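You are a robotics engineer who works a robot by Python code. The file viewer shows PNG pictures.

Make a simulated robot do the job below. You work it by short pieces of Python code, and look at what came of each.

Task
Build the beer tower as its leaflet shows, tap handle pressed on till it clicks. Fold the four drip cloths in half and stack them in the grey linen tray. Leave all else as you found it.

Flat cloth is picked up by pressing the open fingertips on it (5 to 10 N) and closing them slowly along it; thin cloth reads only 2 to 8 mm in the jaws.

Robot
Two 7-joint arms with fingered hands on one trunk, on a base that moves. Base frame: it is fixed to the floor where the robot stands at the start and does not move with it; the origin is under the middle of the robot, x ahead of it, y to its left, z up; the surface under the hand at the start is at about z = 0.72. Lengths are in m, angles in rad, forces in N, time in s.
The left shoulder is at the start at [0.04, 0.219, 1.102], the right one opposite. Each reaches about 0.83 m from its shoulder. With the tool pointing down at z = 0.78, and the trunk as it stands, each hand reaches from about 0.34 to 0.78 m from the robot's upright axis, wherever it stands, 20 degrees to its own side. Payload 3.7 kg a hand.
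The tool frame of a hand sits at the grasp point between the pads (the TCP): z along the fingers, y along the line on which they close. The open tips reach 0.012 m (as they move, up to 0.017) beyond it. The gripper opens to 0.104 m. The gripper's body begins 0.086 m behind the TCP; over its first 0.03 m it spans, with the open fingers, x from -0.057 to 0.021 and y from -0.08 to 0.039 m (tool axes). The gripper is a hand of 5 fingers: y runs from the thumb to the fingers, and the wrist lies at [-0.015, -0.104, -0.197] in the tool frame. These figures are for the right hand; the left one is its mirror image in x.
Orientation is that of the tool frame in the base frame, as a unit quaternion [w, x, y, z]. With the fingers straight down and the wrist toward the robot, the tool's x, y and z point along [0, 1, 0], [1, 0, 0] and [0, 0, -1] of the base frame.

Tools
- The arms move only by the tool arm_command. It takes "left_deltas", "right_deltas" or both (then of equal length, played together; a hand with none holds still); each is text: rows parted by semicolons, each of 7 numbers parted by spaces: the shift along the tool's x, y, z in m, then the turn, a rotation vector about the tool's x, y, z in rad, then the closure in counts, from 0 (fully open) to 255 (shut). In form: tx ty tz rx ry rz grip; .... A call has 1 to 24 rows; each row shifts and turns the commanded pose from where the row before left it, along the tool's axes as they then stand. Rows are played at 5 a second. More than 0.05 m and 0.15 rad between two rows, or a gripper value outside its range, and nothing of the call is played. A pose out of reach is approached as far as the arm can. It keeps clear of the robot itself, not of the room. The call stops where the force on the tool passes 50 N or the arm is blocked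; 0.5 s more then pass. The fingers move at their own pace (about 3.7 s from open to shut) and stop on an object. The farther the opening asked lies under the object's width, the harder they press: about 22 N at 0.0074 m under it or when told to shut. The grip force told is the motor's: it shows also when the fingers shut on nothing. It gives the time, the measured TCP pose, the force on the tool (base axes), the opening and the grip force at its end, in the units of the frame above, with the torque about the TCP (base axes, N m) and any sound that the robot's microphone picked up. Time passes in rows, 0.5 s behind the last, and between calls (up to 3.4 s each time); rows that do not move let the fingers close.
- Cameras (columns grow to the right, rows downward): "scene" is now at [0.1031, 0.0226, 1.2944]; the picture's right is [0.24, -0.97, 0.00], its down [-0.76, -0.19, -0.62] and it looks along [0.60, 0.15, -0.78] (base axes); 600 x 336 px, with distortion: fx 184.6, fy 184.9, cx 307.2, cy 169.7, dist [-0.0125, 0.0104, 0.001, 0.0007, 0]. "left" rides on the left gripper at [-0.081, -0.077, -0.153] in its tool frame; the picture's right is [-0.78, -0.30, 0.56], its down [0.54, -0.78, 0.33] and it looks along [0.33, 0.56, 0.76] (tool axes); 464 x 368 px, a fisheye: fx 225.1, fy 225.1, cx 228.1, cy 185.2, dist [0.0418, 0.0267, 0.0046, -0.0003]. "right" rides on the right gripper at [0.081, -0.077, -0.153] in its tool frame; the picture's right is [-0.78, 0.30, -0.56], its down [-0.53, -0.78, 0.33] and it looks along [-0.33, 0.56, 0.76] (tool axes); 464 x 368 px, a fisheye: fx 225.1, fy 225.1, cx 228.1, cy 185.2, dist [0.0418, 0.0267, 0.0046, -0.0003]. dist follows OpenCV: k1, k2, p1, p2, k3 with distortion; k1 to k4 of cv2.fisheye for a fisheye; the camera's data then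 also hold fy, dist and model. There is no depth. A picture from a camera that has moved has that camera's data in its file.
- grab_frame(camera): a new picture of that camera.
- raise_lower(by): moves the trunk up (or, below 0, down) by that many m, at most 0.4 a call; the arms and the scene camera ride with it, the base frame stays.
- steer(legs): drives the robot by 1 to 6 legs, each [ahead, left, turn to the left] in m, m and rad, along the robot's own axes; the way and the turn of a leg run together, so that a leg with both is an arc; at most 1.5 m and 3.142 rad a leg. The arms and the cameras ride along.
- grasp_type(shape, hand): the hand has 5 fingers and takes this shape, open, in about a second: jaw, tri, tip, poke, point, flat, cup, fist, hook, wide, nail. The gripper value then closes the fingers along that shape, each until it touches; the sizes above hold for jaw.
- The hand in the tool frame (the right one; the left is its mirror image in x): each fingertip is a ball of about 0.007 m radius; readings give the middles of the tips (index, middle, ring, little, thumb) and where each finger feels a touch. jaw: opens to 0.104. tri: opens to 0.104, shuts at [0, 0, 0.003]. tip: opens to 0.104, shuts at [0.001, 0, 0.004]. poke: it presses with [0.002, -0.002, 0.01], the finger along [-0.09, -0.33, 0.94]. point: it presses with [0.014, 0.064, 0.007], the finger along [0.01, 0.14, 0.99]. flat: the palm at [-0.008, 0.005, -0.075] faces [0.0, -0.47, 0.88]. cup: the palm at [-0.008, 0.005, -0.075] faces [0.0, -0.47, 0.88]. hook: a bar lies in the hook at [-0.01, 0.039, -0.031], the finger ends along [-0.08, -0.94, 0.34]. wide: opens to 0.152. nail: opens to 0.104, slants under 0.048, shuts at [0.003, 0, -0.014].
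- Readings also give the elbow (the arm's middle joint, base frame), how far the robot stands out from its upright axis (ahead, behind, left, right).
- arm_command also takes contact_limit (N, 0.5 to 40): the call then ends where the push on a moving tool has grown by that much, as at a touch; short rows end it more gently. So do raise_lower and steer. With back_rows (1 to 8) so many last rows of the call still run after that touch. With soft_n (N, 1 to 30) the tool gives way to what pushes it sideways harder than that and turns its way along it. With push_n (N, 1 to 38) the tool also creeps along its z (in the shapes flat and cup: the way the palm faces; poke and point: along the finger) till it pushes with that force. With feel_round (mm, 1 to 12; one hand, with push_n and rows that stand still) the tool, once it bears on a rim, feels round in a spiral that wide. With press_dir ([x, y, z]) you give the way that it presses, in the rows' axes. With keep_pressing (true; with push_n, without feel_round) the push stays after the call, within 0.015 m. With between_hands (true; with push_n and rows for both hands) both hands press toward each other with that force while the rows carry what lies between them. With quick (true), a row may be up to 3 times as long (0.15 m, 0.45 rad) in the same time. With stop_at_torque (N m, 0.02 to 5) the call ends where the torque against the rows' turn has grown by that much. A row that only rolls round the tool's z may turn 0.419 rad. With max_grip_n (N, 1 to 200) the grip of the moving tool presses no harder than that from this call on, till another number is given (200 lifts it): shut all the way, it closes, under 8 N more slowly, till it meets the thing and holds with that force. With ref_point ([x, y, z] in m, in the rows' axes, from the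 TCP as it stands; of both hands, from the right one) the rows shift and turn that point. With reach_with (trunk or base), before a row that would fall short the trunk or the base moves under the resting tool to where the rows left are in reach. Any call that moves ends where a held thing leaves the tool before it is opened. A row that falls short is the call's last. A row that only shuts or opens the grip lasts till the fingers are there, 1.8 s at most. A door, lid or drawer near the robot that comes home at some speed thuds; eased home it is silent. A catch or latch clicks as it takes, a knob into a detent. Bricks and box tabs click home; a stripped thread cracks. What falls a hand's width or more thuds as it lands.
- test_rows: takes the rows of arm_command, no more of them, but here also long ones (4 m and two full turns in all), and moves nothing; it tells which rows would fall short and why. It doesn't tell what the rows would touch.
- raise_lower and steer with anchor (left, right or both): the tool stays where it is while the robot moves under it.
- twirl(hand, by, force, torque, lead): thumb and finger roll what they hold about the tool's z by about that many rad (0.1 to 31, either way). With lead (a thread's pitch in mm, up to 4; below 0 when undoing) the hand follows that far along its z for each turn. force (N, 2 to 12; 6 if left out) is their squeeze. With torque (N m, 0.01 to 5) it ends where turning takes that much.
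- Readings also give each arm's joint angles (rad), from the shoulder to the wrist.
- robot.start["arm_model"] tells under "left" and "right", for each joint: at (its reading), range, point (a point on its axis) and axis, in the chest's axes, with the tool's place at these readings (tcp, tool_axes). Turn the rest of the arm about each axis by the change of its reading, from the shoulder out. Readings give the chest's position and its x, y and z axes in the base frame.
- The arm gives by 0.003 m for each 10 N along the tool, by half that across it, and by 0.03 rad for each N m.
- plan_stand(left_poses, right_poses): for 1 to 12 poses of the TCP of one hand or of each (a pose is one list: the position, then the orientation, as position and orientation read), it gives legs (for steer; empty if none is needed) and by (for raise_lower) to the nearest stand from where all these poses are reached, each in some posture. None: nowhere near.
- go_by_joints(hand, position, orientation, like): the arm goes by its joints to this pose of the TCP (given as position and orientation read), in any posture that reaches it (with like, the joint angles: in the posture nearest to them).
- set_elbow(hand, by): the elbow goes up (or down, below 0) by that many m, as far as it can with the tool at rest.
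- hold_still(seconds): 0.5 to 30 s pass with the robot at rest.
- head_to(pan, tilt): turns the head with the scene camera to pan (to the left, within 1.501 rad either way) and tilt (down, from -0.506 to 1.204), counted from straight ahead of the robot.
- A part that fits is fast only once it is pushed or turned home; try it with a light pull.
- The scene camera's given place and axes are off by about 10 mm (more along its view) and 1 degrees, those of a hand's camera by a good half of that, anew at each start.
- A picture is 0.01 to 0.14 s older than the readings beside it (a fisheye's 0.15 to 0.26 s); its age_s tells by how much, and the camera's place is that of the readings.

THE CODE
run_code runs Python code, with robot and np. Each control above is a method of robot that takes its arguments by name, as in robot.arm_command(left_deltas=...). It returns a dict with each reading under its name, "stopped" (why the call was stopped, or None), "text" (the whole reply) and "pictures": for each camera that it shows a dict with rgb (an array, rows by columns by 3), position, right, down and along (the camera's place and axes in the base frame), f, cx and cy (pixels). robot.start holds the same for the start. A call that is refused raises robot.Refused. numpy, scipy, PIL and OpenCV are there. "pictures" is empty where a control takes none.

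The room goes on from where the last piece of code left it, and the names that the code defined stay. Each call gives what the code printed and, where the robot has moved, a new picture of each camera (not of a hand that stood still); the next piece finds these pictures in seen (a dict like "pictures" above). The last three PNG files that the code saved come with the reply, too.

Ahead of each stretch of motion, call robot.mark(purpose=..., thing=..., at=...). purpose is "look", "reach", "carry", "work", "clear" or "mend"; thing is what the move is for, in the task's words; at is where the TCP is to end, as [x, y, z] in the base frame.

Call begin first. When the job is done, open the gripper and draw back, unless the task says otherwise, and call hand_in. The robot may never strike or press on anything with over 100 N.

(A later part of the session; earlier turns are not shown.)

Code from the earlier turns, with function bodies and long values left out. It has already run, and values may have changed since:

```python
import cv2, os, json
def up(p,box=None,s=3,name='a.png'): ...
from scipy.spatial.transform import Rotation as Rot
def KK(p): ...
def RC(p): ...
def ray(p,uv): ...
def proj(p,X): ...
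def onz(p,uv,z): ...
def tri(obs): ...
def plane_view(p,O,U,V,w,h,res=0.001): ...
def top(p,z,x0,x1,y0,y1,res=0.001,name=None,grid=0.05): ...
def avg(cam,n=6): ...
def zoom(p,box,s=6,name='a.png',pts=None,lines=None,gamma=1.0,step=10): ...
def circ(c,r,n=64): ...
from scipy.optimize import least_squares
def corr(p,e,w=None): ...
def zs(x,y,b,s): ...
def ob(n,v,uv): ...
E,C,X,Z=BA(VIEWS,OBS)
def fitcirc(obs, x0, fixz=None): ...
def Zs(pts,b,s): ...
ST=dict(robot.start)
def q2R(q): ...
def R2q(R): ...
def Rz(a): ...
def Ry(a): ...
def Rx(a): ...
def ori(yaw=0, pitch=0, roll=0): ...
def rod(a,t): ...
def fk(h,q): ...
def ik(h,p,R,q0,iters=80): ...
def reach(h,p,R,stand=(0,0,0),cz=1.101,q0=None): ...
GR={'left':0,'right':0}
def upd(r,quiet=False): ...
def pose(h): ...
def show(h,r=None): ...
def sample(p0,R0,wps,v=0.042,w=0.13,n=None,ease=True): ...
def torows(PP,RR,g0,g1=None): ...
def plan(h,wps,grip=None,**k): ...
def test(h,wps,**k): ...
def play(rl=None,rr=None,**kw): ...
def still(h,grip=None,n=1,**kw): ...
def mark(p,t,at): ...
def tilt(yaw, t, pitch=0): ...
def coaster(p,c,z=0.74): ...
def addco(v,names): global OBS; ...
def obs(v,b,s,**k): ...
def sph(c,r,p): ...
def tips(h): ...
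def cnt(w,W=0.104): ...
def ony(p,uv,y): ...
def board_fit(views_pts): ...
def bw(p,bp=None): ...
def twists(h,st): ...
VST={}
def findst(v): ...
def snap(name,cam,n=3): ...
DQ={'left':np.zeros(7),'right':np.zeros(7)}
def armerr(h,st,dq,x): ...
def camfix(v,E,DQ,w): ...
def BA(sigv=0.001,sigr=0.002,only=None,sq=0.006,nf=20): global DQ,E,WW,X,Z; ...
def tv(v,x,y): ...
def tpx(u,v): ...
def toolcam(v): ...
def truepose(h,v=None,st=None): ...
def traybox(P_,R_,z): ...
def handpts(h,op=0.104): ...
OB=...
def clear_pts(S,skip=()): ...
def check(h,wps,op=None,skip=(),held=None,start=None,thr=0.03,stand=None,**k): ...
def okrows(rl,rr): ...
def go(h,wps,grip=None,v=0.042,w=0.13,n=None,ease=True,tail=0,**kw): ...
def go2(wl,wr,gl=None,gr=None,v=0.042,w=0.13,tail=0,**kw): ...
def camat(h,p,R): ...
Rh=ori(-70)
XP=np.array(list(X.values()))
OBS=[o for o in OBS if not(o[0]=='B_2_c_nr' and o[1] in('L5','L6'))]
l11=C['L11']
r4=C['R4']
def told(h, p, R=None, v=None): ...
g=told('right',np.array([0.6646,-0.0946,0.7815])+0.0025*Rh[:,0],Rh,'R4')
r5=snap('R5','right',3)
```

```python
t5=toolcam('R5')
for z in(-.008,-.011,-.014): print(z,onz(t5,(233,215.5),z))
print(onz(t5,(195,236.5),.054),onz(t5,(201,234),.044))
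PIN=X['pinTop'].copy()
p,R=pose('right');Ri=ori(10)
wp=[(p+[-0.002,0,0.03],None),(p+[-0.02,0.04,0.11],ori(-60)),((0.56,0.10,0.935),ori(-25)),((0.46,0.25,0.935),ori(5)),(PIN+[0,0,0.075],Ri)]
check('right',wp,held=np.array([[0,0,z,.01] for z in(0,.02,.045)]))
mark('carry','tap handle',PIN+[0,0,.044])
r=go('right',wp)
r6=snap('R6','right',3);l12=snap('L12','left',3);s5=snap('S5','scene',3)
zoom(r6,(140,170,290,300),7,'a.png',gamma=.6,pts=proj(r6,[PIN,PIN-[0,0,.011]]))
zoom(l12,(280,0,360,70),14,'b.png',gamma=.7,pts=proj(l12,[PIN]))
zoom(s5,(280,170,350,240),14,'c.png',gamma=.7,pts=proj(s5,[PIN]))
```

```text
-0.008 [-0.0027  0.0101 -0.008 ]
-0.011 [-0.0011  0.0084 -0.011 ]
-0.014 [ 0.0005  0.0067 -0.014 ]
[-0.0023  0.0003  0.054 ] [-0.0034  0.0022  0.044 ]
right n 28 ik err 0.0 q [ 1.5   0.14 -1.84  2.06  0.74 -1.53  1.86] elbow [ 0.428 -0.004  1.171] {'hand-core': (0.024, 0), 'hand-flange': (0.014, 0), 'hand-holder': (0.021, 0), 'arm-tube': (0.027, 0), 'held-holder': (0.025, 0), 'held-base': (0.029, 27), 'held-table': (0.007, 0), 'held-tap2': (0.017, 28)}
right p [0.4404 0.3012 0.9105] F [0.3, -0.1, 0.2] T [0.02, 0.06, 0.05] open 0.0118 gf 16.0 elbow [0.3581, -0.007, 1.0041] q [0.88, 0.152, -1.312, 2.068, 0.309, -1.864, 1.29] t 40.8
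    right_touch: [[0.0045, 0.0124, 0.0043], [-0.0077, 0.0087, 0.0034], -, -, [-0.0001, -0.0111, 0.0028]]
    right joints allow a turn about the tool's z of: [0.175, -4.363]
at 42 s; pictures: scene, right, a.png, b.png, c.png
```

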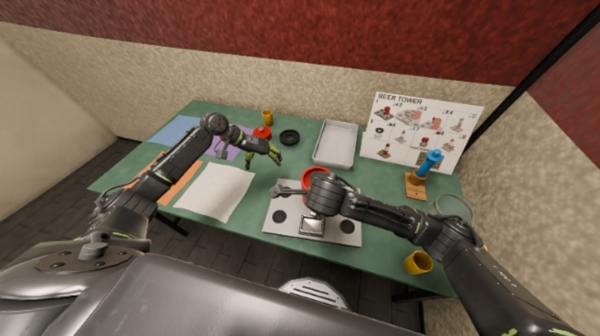

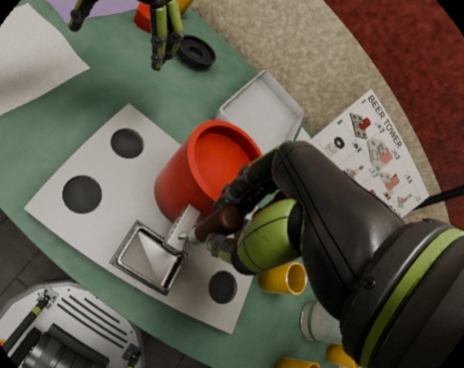

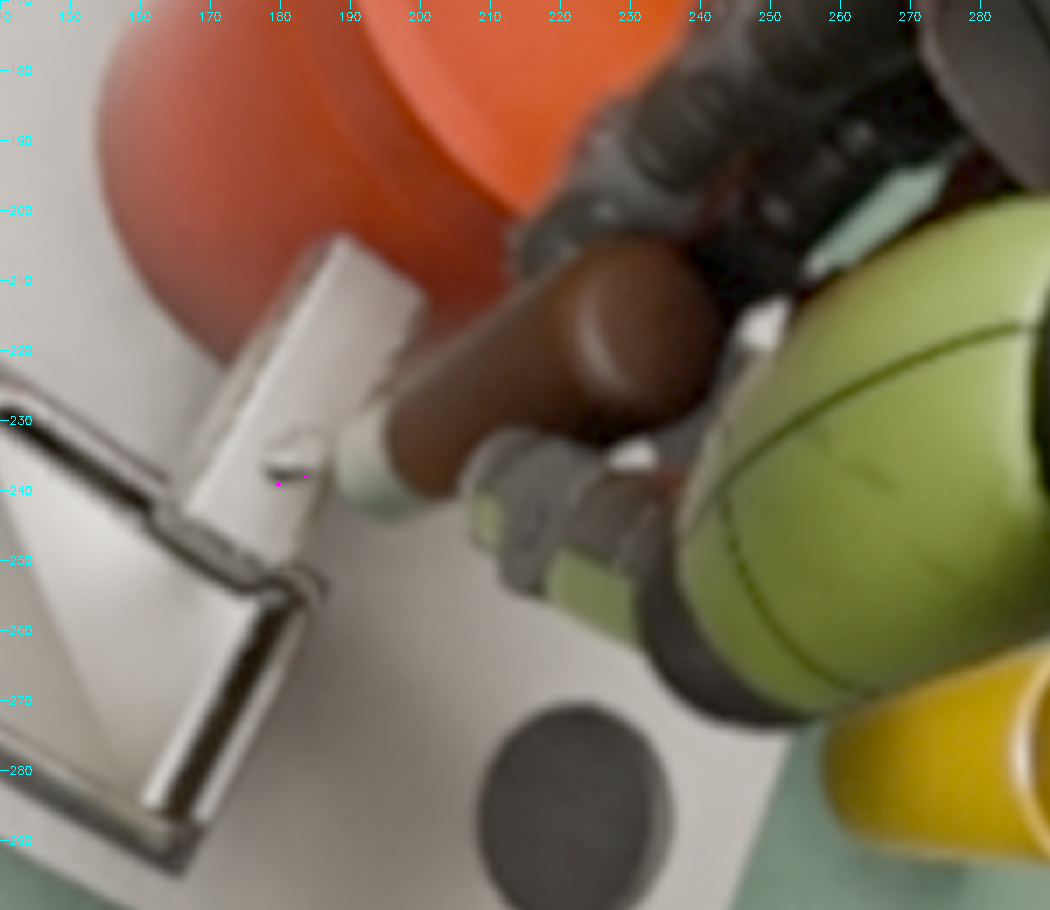

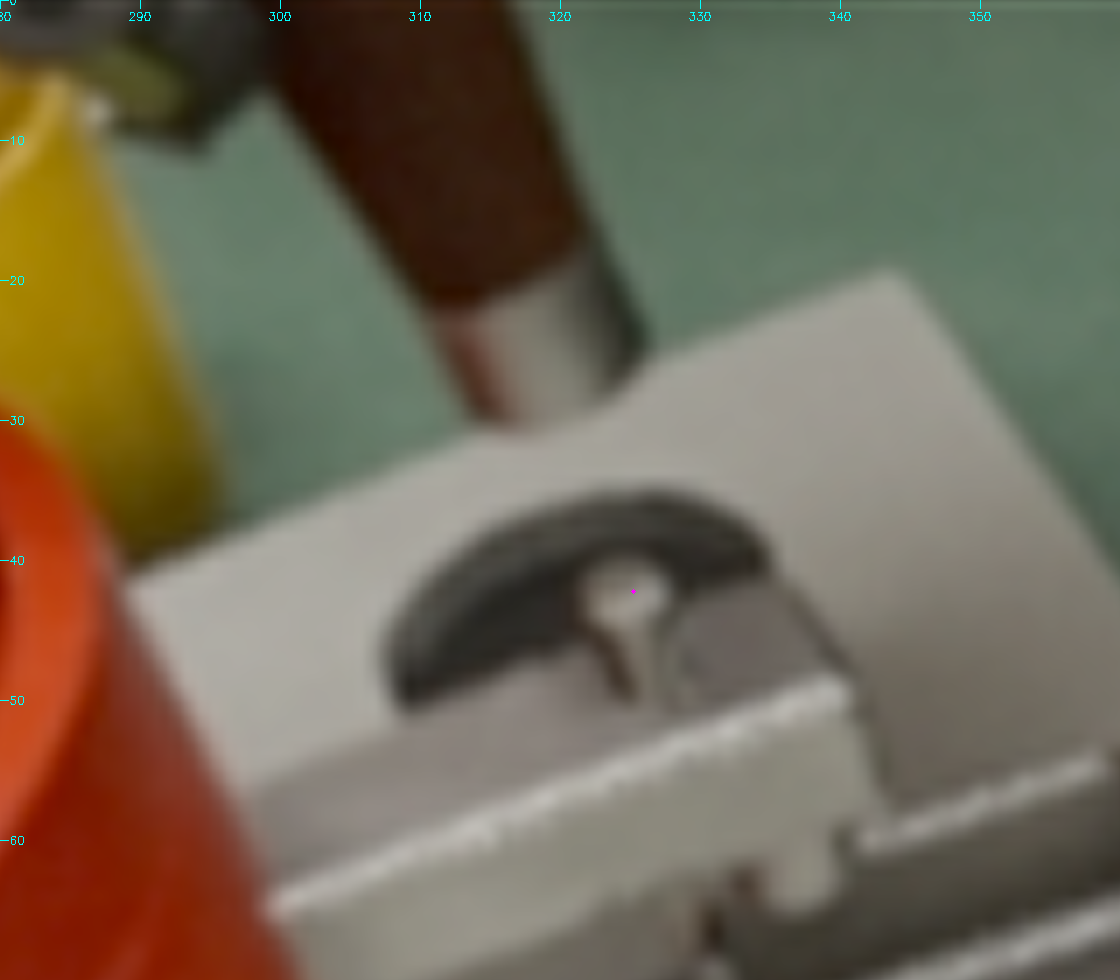

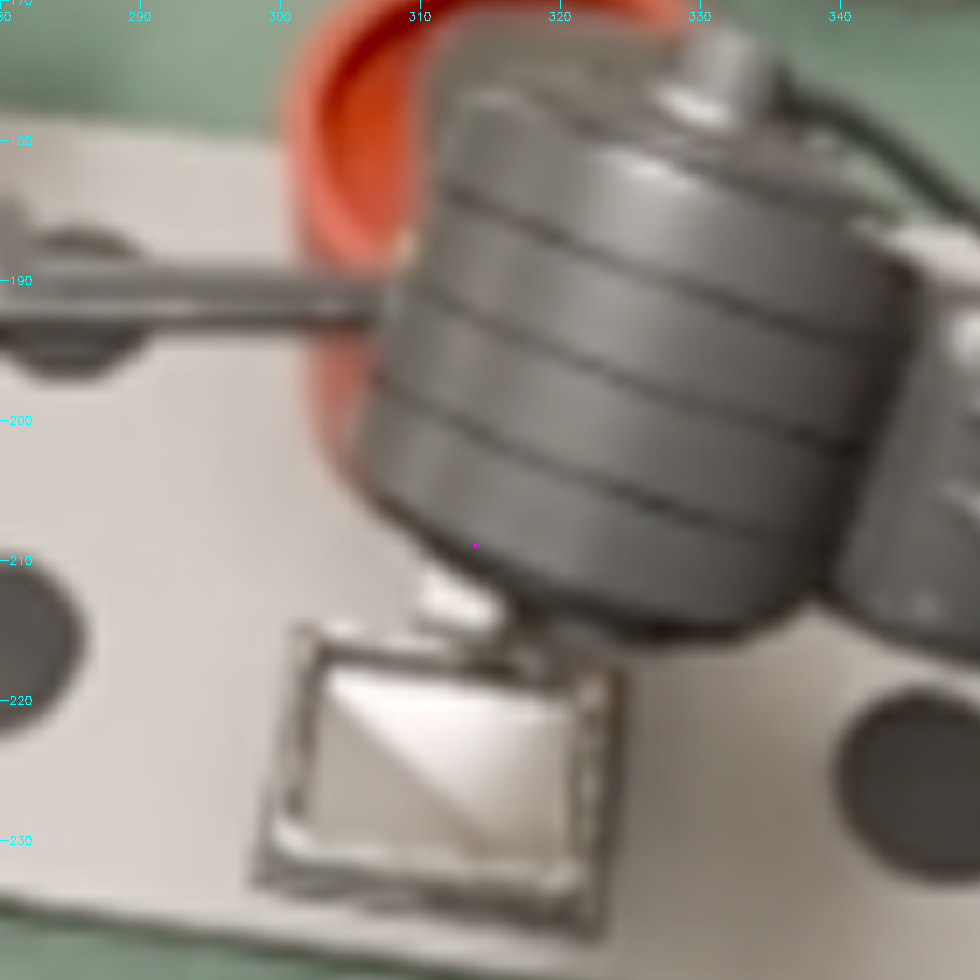

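```python
for n,g in dict(fl=(.533,.442),nl=(.424,.432),nr=(.448,.175)).items(): ob('B_2_c_'+n,'R6',coaster(C['R6'],g,.74)[0])
ob('B_2_fl','R6',(129.5,103.5));ob('B_2_nl','R6',(25,209));ob('B_2_nr','R6',(231.5,333));ob('T_w_fr','R6',(90,69));ob('cupA','R6',(297,278.5))
ob('pinTop','R6',(183.3,234.5))
for n,g in dict(fl=(.533,.442),nl=(.424,.432)).items(): ob('B_2_c_'+n,'L12',coaster(C['L12'],g,.74)[0])
ob('pinTop','L12',(324.7,42.3));ob('B_2_nr','L12',(343.6,18.9))
OBS=[o for o in OBS if not(o[0]=='pinTop' and o[1] in('S4','L11'))]
BA(only=['B_2','pin'])
r6=C['R6'];l12=C['L12'];PIN=X['pinTop'].copy()
def circ3(c,a,r,n=48):
    a=a/np.linalg.norm(a);u=np.cross(a,[1,0,0]);u/=np.linalg.norm(u);v=np.cross(a,u);t=np.linspace(0,2*np.pi,n);return c+r*(np.outer(np.cos(t),u)+np.outer(np.sin(t),v))
def hulld(p,pts3,q):
    h=cv2.convexHull(proj(p,pts3).astype(np.float32));return [cv2.pointPolygonTest(h,(float(a),float(b)),True) for a,b in q]
def hmodel(x):
    B=x[:3];a=np.array([x[3],x[4],1.]);a/=np.linalg.norm(a)
    return B,a,[circ3(B,a,x[5]),circ3(B+a*x[6],a,x[5])],[circ3(B+a*x[6],a,x[5]),circ3(B+a*0.063,a,x[7]),circ3(B+a*0.066,a,x[7]-.002)]
def hfit(r6,l12,fR,wR,fL,wL,x0):
    def f(x):
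        B,a,F,Wd=hmodel(x);F=np.vstack(F);Wd=np.vstack(Wd)
        return np.r_[hulld(r6,F,fR),hulld(r6,Wd,wR),hulld(l12,F,fL),hulld(l12,Wd,wL),(x[6]-.011)/.002,(x[7]-.011)/.0005]
    s=least_squares(f,x0,x_scale=[.001]*3+[.02,.02,.001,.001,.001],jac=lambda x:np.array([(f(x+d)-f(x-d))/(2*d.sum()) for d in np.diag([1e-4]*3+[2e-3]*2+[1e-4]*3)]).T)
    print(s.x,s.fun.round(1));return s.x
b6=(140,170);b12=(280,0)
xh_=hfit(r6,l12,Zs([(337,460),(347,425),(350,500),(390,520),(420,513)],b6,7),Zs([(384,440),(410,385),(500,312),(590,246),(650,238),(712,290),(720,350),(690,405),(630,435),(440,497),(405,487)],b6,7),
 Zs([(445,350),(470,410),(520,432),(590,410),(645,350),(615,270)],b12,14),Zs([(272,90),(350,200),(420,300),(470,312),(560,270),(580,200),(545,100),(520,20)],b12,14),np.r_[PIN+[0,0,.022],0,0,.007,.011,.011])
B,a,F,Wd=hmodel(xh_);print('bottom-pin',B-PIN,'axis',a)
zoom(r6,(140,170,290,300),7,'a.png',gamma=.6,pts=proj(r6,[PIN,PIN-[0,0,.011]]),lines=F+Wd)
zoom(l12,(280,0,360,70),14,'b.png',gamma=.7,pts=proj(l12,[PIN,PIN-[0,0,.011]]),lines=F+Wd)
```

```text
cost 89.3 Z [0.7204 0.7402 0.7442] stands [[0.0001, -0.001, 0.0022], [-0.0, 0.0, -0.0]]
scene [ 0.0059 -0.0002 -0.019  -0.0088 -0.0014  0.0068]
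left [ 0.0017 -0.0003 -0.0015 -0.0033  0.0048  0.0103]
right [ 0.0063 -0.0006  0.002  -0.0061 -0.0014 -0.0043]
{'left': array([-0.0002,  0.0028,  0.009 , -0.0072,  0.0038, -0.0071, -0.0031]), 'right': array([-0.0008,  0.    ,  0.0012,  0.0066, -0.0018, -0.0053, -0.002 ])}
S1 [ 0.     -0.0002  0.     -0.0004 -0.0001 -0.0001]
L1 [ 0.0007 -0.0002 -0.0003 -0.0011  0.0003  0.0008]
R1 [-0.0002  0.0001  0.0003  0.      0.0003 -0.0006]
L2 [-0.0001 -0.     -0.0005  0.0001  0.0008 -0.0001]
L3 [-0.0001 -0.     -0.0006 -0.0002  0.0002  0.0002]
L5 [-0.0004  0.0004  0.     -0.0003 -0.0011  0.0022]
S3 [-0.     -0.     -0.0001 -0.      0.0001 -0.0002]
R3 [ 0.0002 -0.0004 -0.0001 -0.0007 -0.0006  0.0007]
L6 [ 0.0004 -0.0003 -0.0001  0.0015  0.0004 -0.    ]
L10 [ 0.0002  0.0016 -0.0001 -0.0013 -0.0001  0.0012]
S4 [-0.0001  0.0001 -0.0001  0.0002  0.0002 -0.0001]
R4 [ 0.0003  0.0003 -0.0003  0.0003 -0.0003  0.0003]
L11 [-0.0004  0.0002  0.0004  0.0002 -0.0008 -0.0017]
R6 [-0.0003 -0.0009  0.0009  0.0001 -0.0001 -0.0006]
L12 [ 0.      0.      0.0001  0.0005  0.0001 -0.0007]
B_2_c_fl [0.5327 0.4435 0.7403] [('S3', 0.2), ('L5', 0.4), ('L11', 0.1), ('S4', 0.3), ('L10', 0.0), ('R6', 0.5), ('L12', 0.0)]
B_2_c_fr [0.5554 0.1865 0.7402] [('S3', 0.0), ('R3', 0.0), ('S4', 0.0)]
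B_2_c_nr [0.4455 0.1773 0.7393] [('S3', 0.4), ('R3', 0.2), ('S4', 0.3), ('R6', 1.1)]
B_2_c_nl [0.4234 0.4335 0.7405] [('L5', 0.0), ('L11', 0.0), ('L10', 0.2), ('R6', 0.2), ('L12', 0.0)]
B_2_fl [0.5933 0.4987 0.7403] [('S3', 0.3), ('L11', 0.3), ('L10', 0.6), ('R6', 0.8)]
B_2_fr [0.6247 0.1417 0.7402] [('S3', 0.1), ('R3', 0.1)]
B_2_nr [0.3873 0.1194 0.7403] [('S3', 0.5), ('R3', 1.2), ('L5', 0.1), ('L6', 0.5), ('L10', 0.1), ('L11', 0.6), ('R6', 0.6), ('L12', 0.5)]
B_2_nl [0.3543 0.4775 0.7406] [('L5', 0.6), ('L11', 0.2), ('L10', 0.3), ('R6', 2.4)]
pinTop [0.4409 0.3034 0.836 ] [('R6', 0.3), ('L12', 0.3)]
[0.4393 0.2972 0.8579 0.1255 0.029  0.0083 0.0126 0.0113] [ 0.2  0.  -0.2 -0.  -0.2  1.1  0.3 -0.2  0.2 -0.7 -0.7 -0.1  0.5 -0.3  0.3  0.3  0.1 -0.5 -0.9 -0.8 -0.4  0.4  0.7  0.5  0.2 -0.2 -0.4  0.3 -0.5 -1.4  0.8
  0.6]
bottom-pin [-0.0016 -0.0062  0.0219] axis [0.1245 0.0287 0.9918]
at 42 s; pictures: a.png, b.png
```

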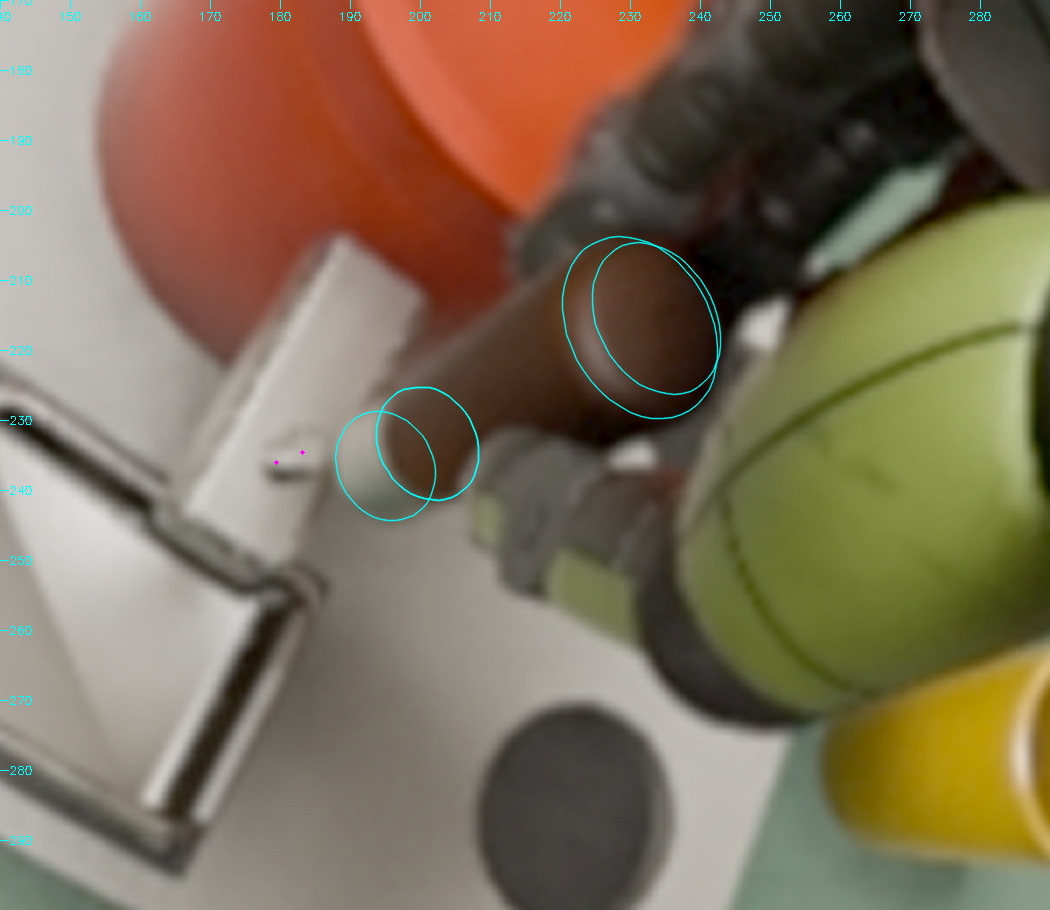

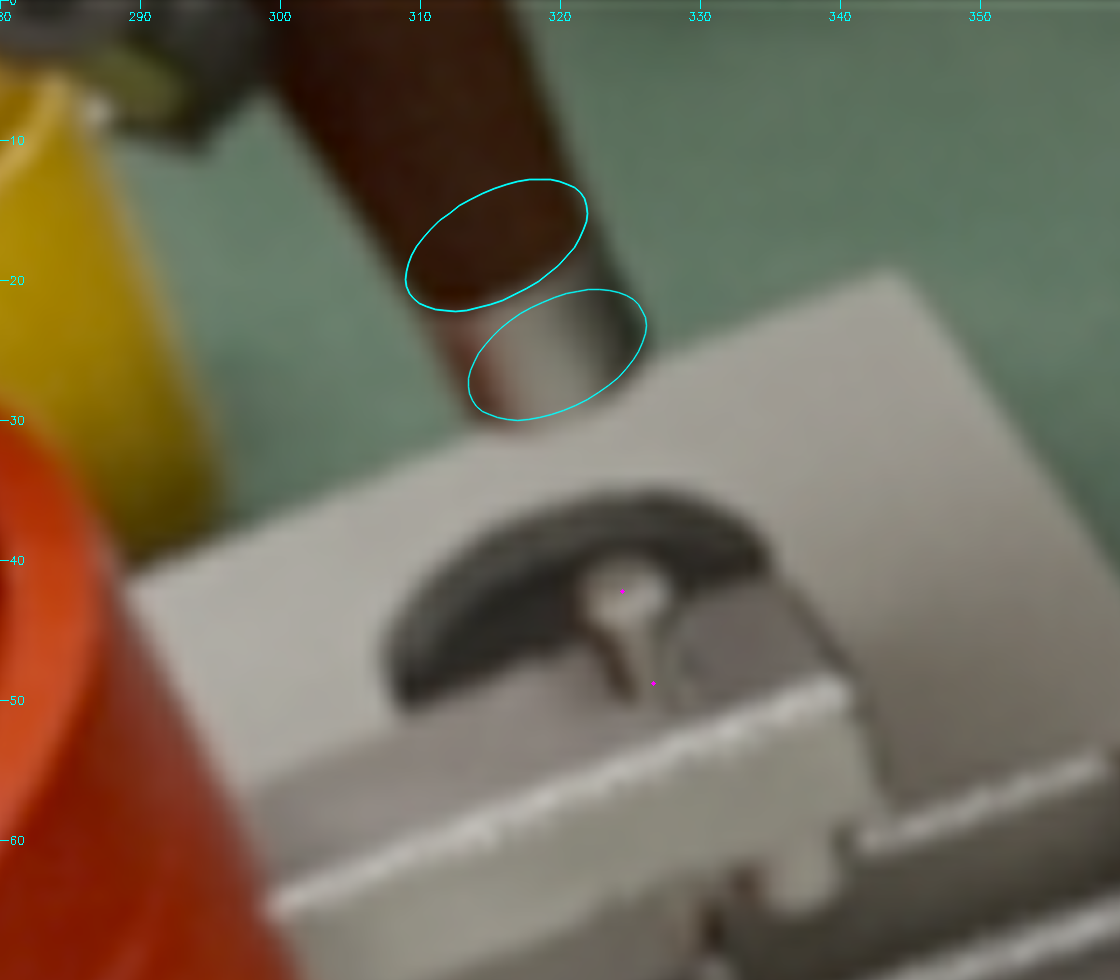

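```python
def rot_between(a,b):
    v=np.cross(a,b);s=np.linalg.norm(v);return Rot.from_rotvec(v/max(s,1e-9)*np.arctan2(s,a@b)).as_matrix()
Pt,Rt=truepose('right','R6');p,R=pose('right')
dR=rot_between(a,np.array([0,0,1.]))
Pn=PIN+[0,0,0.004]+dR@(Pt-B)
tg=(p+(Pn-Pt),dR@R)
check('right',[tg],op=.015)
mark('work','tap handle',tg[0]-[0,0,.016])
r=go('right',[tg],grip=255,v=0.006,w=0.04,tail=2,max_grip_n=26)
r7=snap('R7','right',3);l13=snap('L13','left',3)
def shiftcam(vnew,vold):
    # carry the fitted view error of vold over to vnew
    C[vnew]=camfix(vnew,E,DQ,WW[vold]);return C[vnew]
r7=shiftcam('R7','R6');l13=shiftcam('L13','L12')
P7,R7=truepose('right','R7');B7=P7+R7@Rt.T@(B-Pt);a7=R7@Rt.T@a;print(B7-PIN,a7)
x7=np.r_[B7,a7[:2],xh_[5:]];_,_,F,Wd=hmodel(x7)
zoom(r7,(140,170,290,300),7,'a.png',gamma=.6,pts=proj(r7,[PIN,PIN-[0,0,.011]]),lines=F+Wd)
zoom(l13,(280,0,360,70),14,'b.png',gamma=.7,pts=proj(l13,[PIN,PIN-[0,0,.011]]),lines=F+Wd+[np.array([B7,B7+0.06*a7])])
```

```text
right n 2 ik err 0.0 q [ 1.12  0.18 -1.67  2.09  0.32 -1.74  1.65] elbow [ 0.395 -0.013  1.061] {}
right p [0.435  0.3056 0.8919] F [0.0, 0.1, -0.1] T [-0.02, 0.01, 0.0] open 0.012 gf 21.8 elbow [0.3469, -0.014, 0.9921] q [0.836, 0.176, -1.429, 2.1, 0.115, -1.806, 1.354] t 43.8
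    left_mean force: [0.38, -0.85, 0.2]
    right_mean force: [0.26, 0.13, -0.15]
    right_touch: [[0.005, 0.012, 0.0048], [-0.0078, 0.0077, 0.0036], -, -, [0.0012, -0.0107, 0.0028]]
    right joints allow a turn about the tool's z of: [0.349, -4.538]
[-0.0004  0.0002  0.0039] [ 0.0048 -0.0068  1.    ]
at 45 s; pictures: scene, right, a.png, b.png
```

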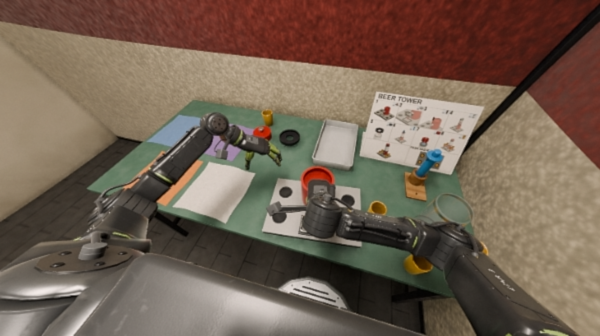

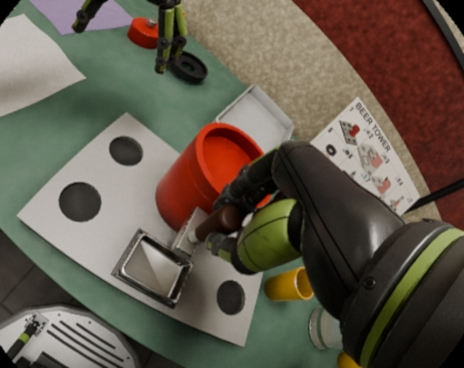

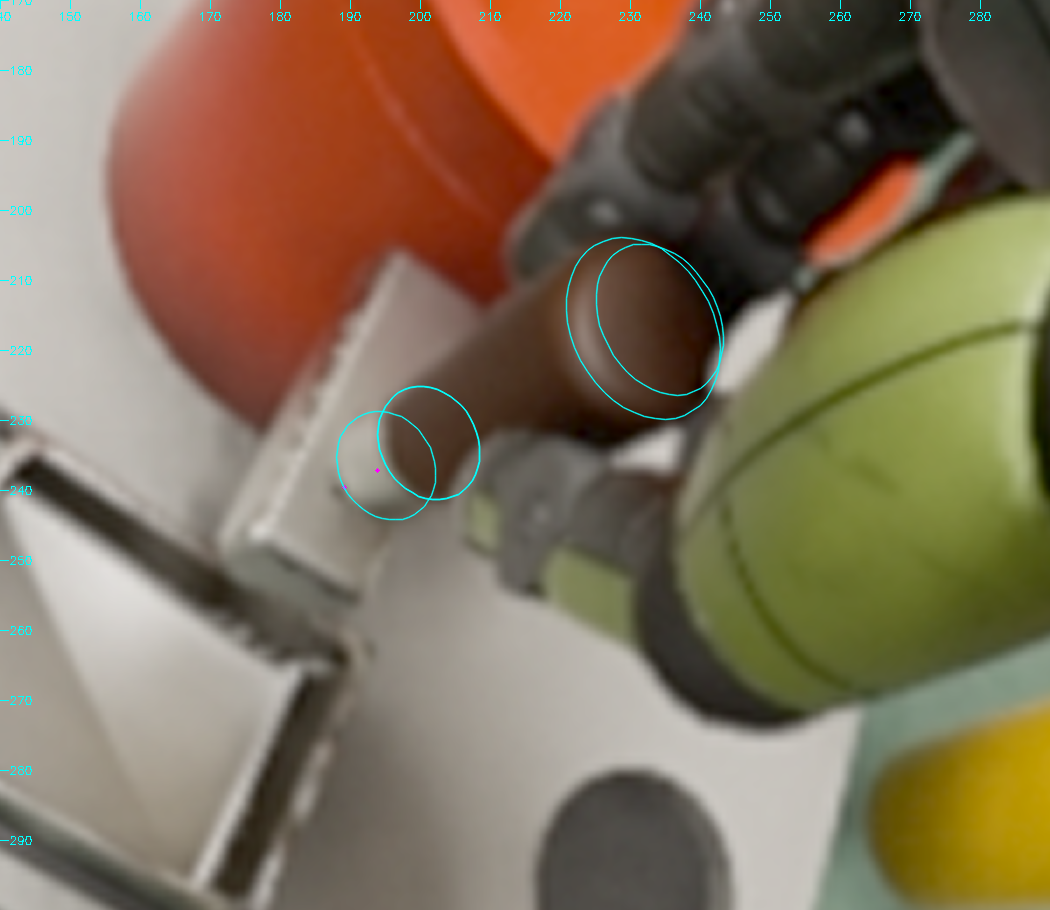

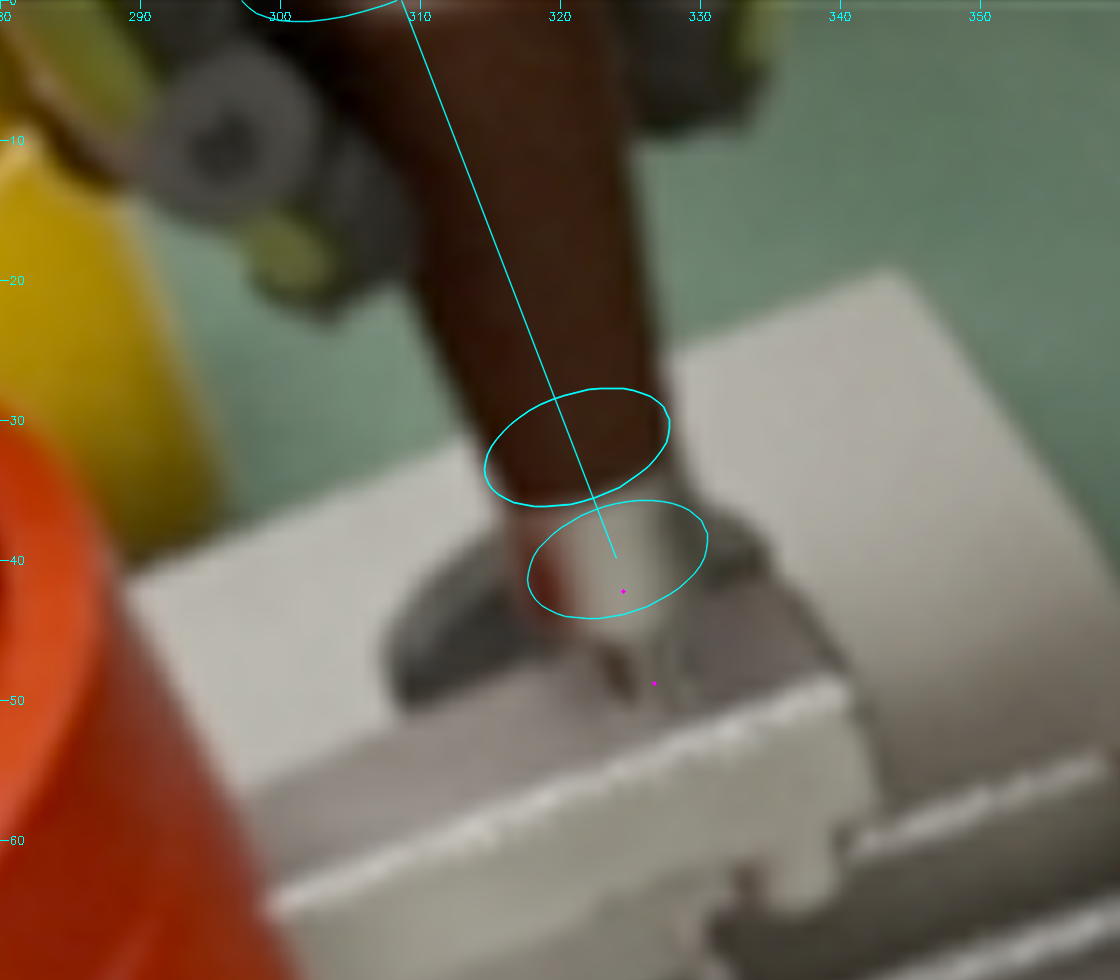

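```python
p,R=pose('right');PZ0=p.copy()
r=go('right',[(p+[0.0005,0,-0.018],None)],v=0.002,contact_limit=4,ease=False)
print(pose('right')[0]-PZ0)
l14=snap('L14','left',2);l14=shiftcam('L14','L12')
zoom(l14,(280,0,360,70),14,'b.png',gamma=.7,pts=proj(l14,[PIN,PIN-[0,0,.011]]))
```

```text
STOPPED: stopped in row 10 (right hand): the force on the tool changed by as much as was asked; the commanded pose now lies on the row's line, as far along as the tool got
right p [0.4361 0.3066 0.8792] F [1.2, 0.0, 0.2] T [-0.02, 0.11, 0.06] open 0.0127 gf 22.5 elbow [0.3421, -0.0162, 0.988] q [0.817, 0.183, -1.443, 2.075, 0.094, -1.772, 1.358] t 49.3
    right_touch: [[0.0, 0.0128, 0.0024], [-0.0073, 0.0099, 0.0035], -, -, [0.0012, -0.0106, 0.0033]]
    right joints allow a turn about the tool's z of: [0.349, -4.538]
    heard: snap
    stopped in row 10 (right hand): the force on the tool changed by as much as was asked; the commanded pose now lies on the row's line, as far along as the tool got
[ 0.0011  0.001  -0.0127]
at 50 s; pictures: scene, right, b.png
```

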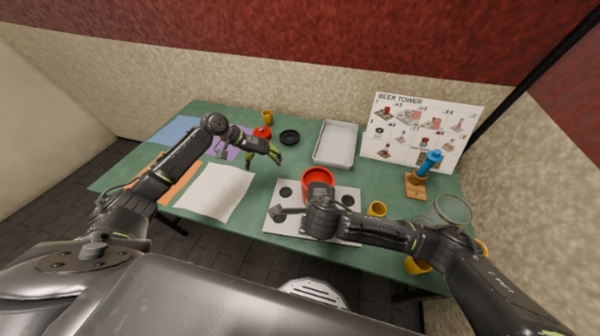

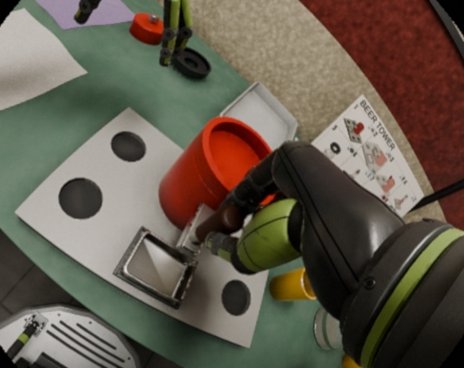

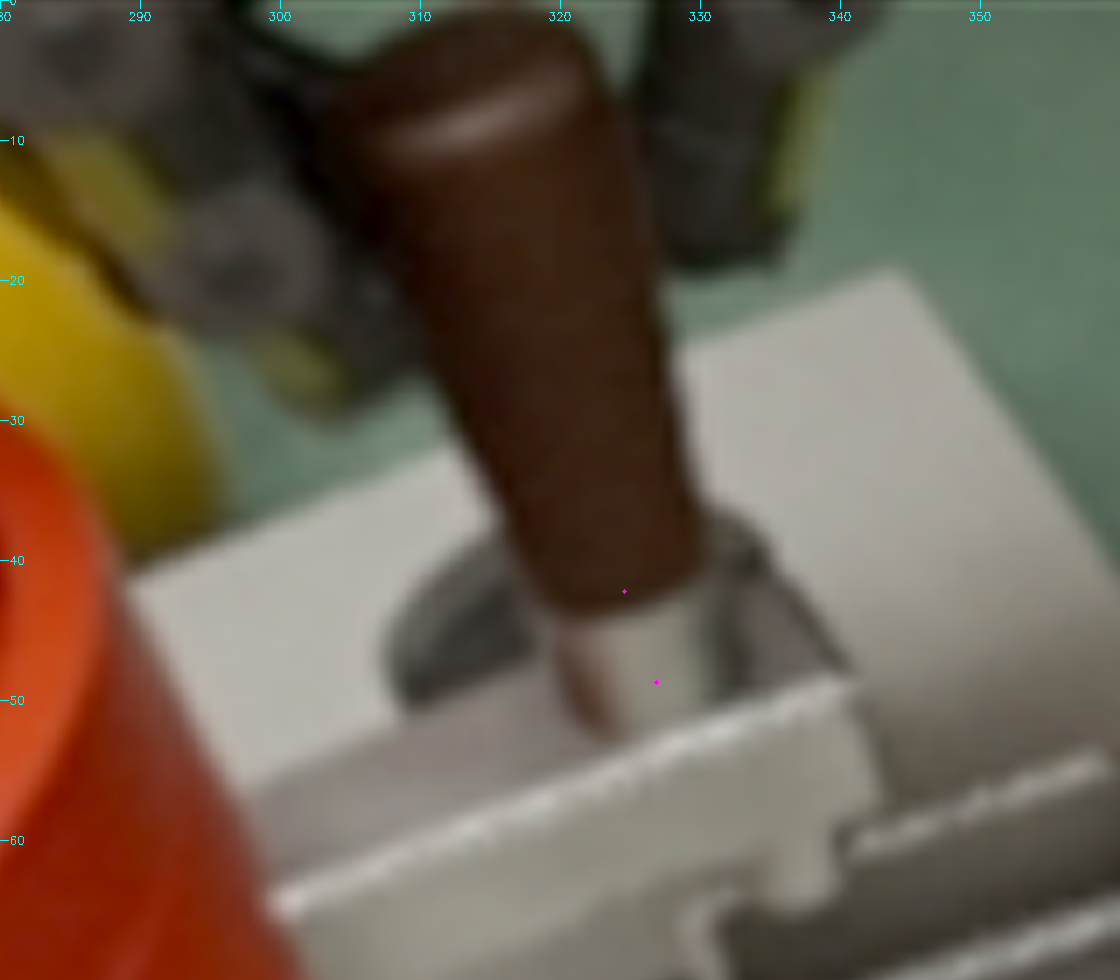

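```python
p,R=pose('right')
r=go('right',[(p+[0,0,-0.008],None)],v=0.002,contact_limit=12,ease=False)
p1,R=pose('right');print(p1-p)
r=go('right',[(p+[0,0,0.004],None)],v=0.002,contact_limit=None,ease=False) if False else None
```

```text
STOPPED: stopped in row 5 (right hand): the force on the tool changed by as much as was asked; the commanded pose now lies on the row's line, as far along as the tool got
right p [0.4362 0.3092 0.878 ] F [1.3, 1.4, 1.9] T [-0.01, 0.05, 0.03] open 0.012 gf 21.9 elbow [0.3411, -0.0161, 0.986] q [0.812, 0.183, -1.443, 2.072, 0.084, -1.758, 1.358] t 53.5
    right_touch: [[0.0002, 0.0123, 0.0039], [-0.0086, 0.0101, 0.0035], -, -, [-0.0022, -0.0102, 0.0027]]
    right joints allow a turn about the tool's z of: [0.349, -4.538]
    stopped in row 5 (right hand): the force on the tool changed by as much as was asked; the commanded pose now lies on the row's line, as far along as the tool got
[ 0.0001  0.0026 -0.0012]
at 54 s; pictures: scene, right
```

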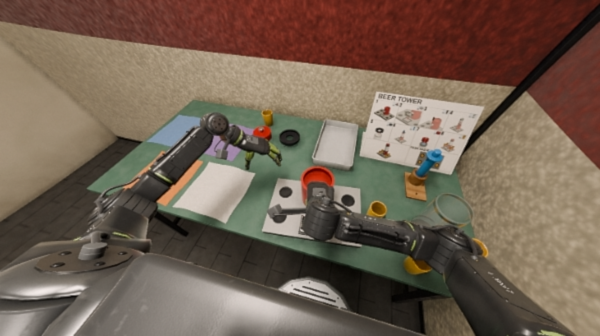

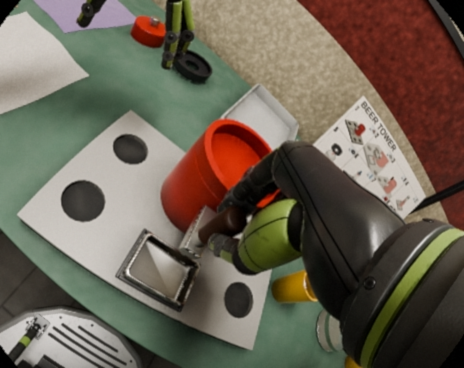

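```python
p,R=pose('right')
r=go('right',[(p+[0,-0.001,0.006],None)],v=0.001,contact_limit=5,ease=False)
print(pose('right')[0]-p)
l15=snap('L15','left',2);l15=shiftcam('L15','L12')
zoom(l15,(280,0,360,70),14,'b.png',gamma=.7,pts=proj(l15,[PIN,PIN-[0,0,.011]]))
```

```text
STOPPED: stopped in row 4 (right hand): the force on the tool changed by as much as was asked; the commanded pose now lies on the row's line, as far along as the tool got
right p [0.4364 0.3096 0.8781] F [1.0, 2.4, -0.3] T [0.0, 0.09, 0.0] open 0.0123 gf 21.7 elbow [0.3411, -0.0161, 0.986] q [0.81, 0.182, -1.442, 2.072, 0.086, -1.758, 1.356] t 57.1
    right_touch: [[-0.0004, 0.0101, 0.0027], [-0.0093, 0.0096, 0.0031], -, -, [-0.0019, -0.0111, 0.003]]
    right joints allow a turn about the tool's z of: [0.349, -4.538]
    stopped in row 4 (right hand): the force on the tool changed by as much as was asked; the commanded pose now lies on the row's line, as far along as the tool got
[0.0002 0.0004 0.0001]
at 57 s; pictures: scene, b.png
```

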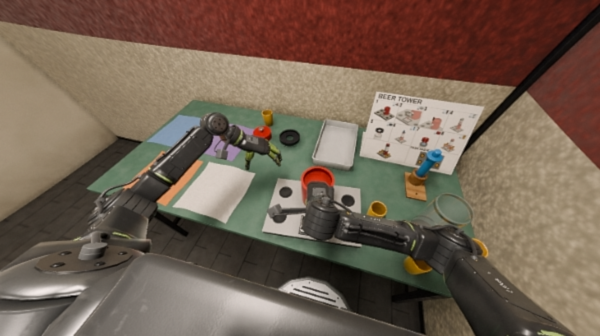

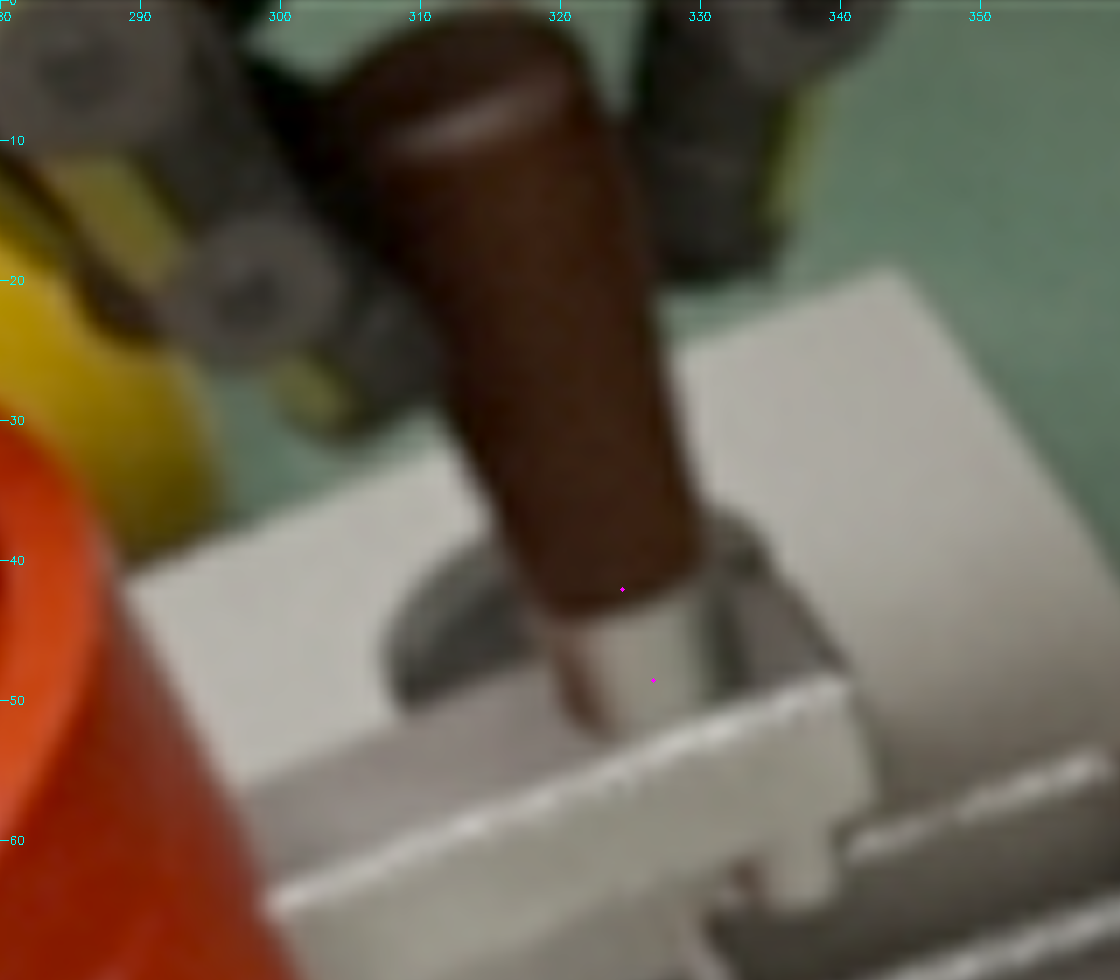

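```python
print('wall',onz(C['S0'],[(385,270),(385,310)],0.0))
OB['handle']=(PIN[0],PIN[1],.012,.82,.892);OB['tube']=(.504,-.100,.051,.72,.914)
p,R=pose('right')
mark('clear','tap handle',(0.45,0.2,0.97))
r=still('right',cnt(0.04),1)
TU=np.array([0.504,-0.100,0.914]);Rt0=ori(-15)
wp=[(p+[0,0,0.035],None),((0.45,0.22,0.96),ori(5,5)),((0.49,0.02,0.975),ori(-10)),(TU+[0,0,0.04],Rt0)]
e=check('right',wp,op=0.1)
tubeheld=np.array([[.04*np.cos(t),.04*np.sin(t),z,.011] for t in np.linspace(0,2*np.pi,12) for z in(0,.08,.16)])
TCz=np.array([.540,.312,0])
for yw in(20,40,55):
    check('right',[(TU+[0,0,-.022],Rt0),(TU+[0,0,.06],Rt0),((.52,.06,1.06),ori(yw*.4)),(TCz+[0,-.1,1.075],ori(yw*.9)),(TCz+[0,0,1.06],ori(yw)),(TCz+[0,0,1.02],ori(yw))],op=.1,start=e,skip=('tube',),held=tubeheld)
    rows=plan('right',[(p+[0,0,0.1],None),(TCz+[0,0,1.07],ori(yw))]);print(robot.test_rows(right_deltas=';'.join(rows))['text'][:300])
```

```text
wall [[ 0.4196 -0.4062  0.    ]
 [ 0.2124 -0.4039  0.    ]]
right p [0.4365 0.3091 0.8783] F [0.1, 0.0, 0.0] T [0.01, 0.01, -0.01] open 0.0403 gf 0.0 elbow [0.3411, -0.0161, 0.986] q [0.812, 0.182, -1.443, 2.072, 0.082, -1.759, 1.356] t 58.8
    left_mean force: [0.41, -0.83, 0.28]
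    right_mean force: [0.3, 0.88, -0.1]
    right joints allow a turn about the tool's z of: [0.349, -4.538]
right n 24 ik err 0.0 q [ 1.33  1.39 -1.5   2.21  0.83 -1.2   1.23] elbow [ 0.187 -0.287  1.186] {'hand-tube': (0.028, 24), 'hand-base': (0.008, 0)}
right n 32 ik err 0.0 q [ 1.7   0.23 -1.66  1.79  1.05 -1.29  1.33] elbow [ 0.423 -0.029  1.239] {'held-base': (-0.017, 32), 'held-table': (0.002, 3), 'held-tap0': (0.027, 32)}
every row is in reach
right fingertips at the last pose, as now bent (base frame): [[0.563, 0.326, 1.066], [0.569, 0.31, 1.066], [0.575, 0.294, 1.069], [0.583, 0.281, 1.082], [0.513, 0.302, 1.067]]
right n 32 ik err 0.0 q [ 1.58  0.31 -1.53  1.78  1.11 -1.16  0.86] elbow [ 0.42  -0.056  1.204] {'held-base': (-0.017, 32), 'held-table': (0.002, 3), 'held-tap0': (0.027, 32)}
every row is in reach
right fingertips at the last pose, as now bent (base frame): [[0.557, 0.333, 1.066], [0.568, 0.32, 1.066], [0.578, 0.307, 1.069], [0.59, 0.298, 1.082], [0.518, 0.293, 1.067]]
right n 32 ik err 0.0 q [ 1.51  0.34 -1.45  1.72  1.25 -1.1   0.47] elbow [ 0.417 -0.064  1.185] {'held-base': (-0.017, 32), 'held-table': (0.002, 3), 'held-tap0': (0.027, 32)}
every row is in reach
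right fingertips at the last pose, as now bent (base frame): [[0.55, 0.337, 1.066], [0.564, 0.327, 1.066], [0.578, 0.317, 1.069], [0.592, 0.311, 1.082], [0.524, 0.288, 1.067]]
at 60 s; pictures: scene, right
```

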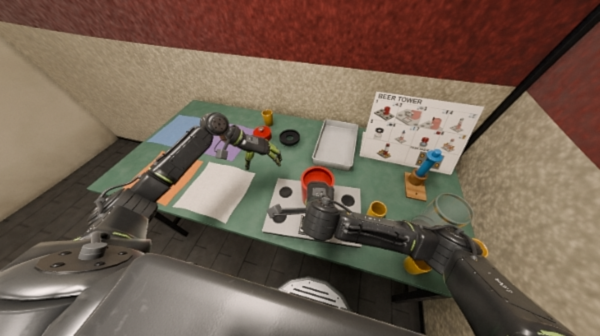

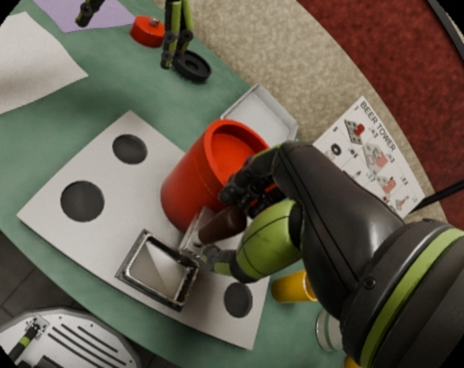

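```python
mark('reach','clear tube',TU-[0,0,.022])
rows=plan('right',wp);n=len(rows);rows=plan('right',wp,[cnt(0.04)]*3+[0]*(n-3));okrows(None,rows);r=play(rr=rows);show('right',r)
r=upd(robot.grasp_type(shape='wide',hand='right'));GR['right']=0;show('right',r);print(ST['right_fingertips'])
r8=snap('R8','right',3)
zoom(r8,(90,120,340,368),4,'a.png',gamma=.8,lines=[circ(TU,.051),circ([*TU[:2],.721],.051)])
```

```text
right p [ 0.5041 -0.1007  0.9541] F [-0.5, 0.2, 0.1] T [-0.02, -0.05, -0.04] open 0.0953 gf 0.1 elbow [0.178, -0.2791, 1.125] q [0.55, 1.283, -0.609, 2.204, 0.789, -1.358, 1.072] t 64.2
    right joints allow a turn about the tool's z of: [1.92, -3.84]
right p [ 0.504  -0.0999  0.9538] F [-0.4, 0.3, 0.0] T [-0.03, -0.05, -0.05] open 0.1515 gf 0.1 elbow [0.178, -0.279, 1.1241] q [0.55, 1.281, -0.611, 2.204, 0.787, -1.36, 1.073] t 65.2
[[0.006, 0.0803, -0.0141], [-0.0112, 0.0821, -0.0126], [-0.0283, 0.081, -0.015], [-0.0443, 0.0747, -0.0341], [0.0015, -0.0833, -0.0153]]
at 66 s; pictures: scene, right, a.png
```

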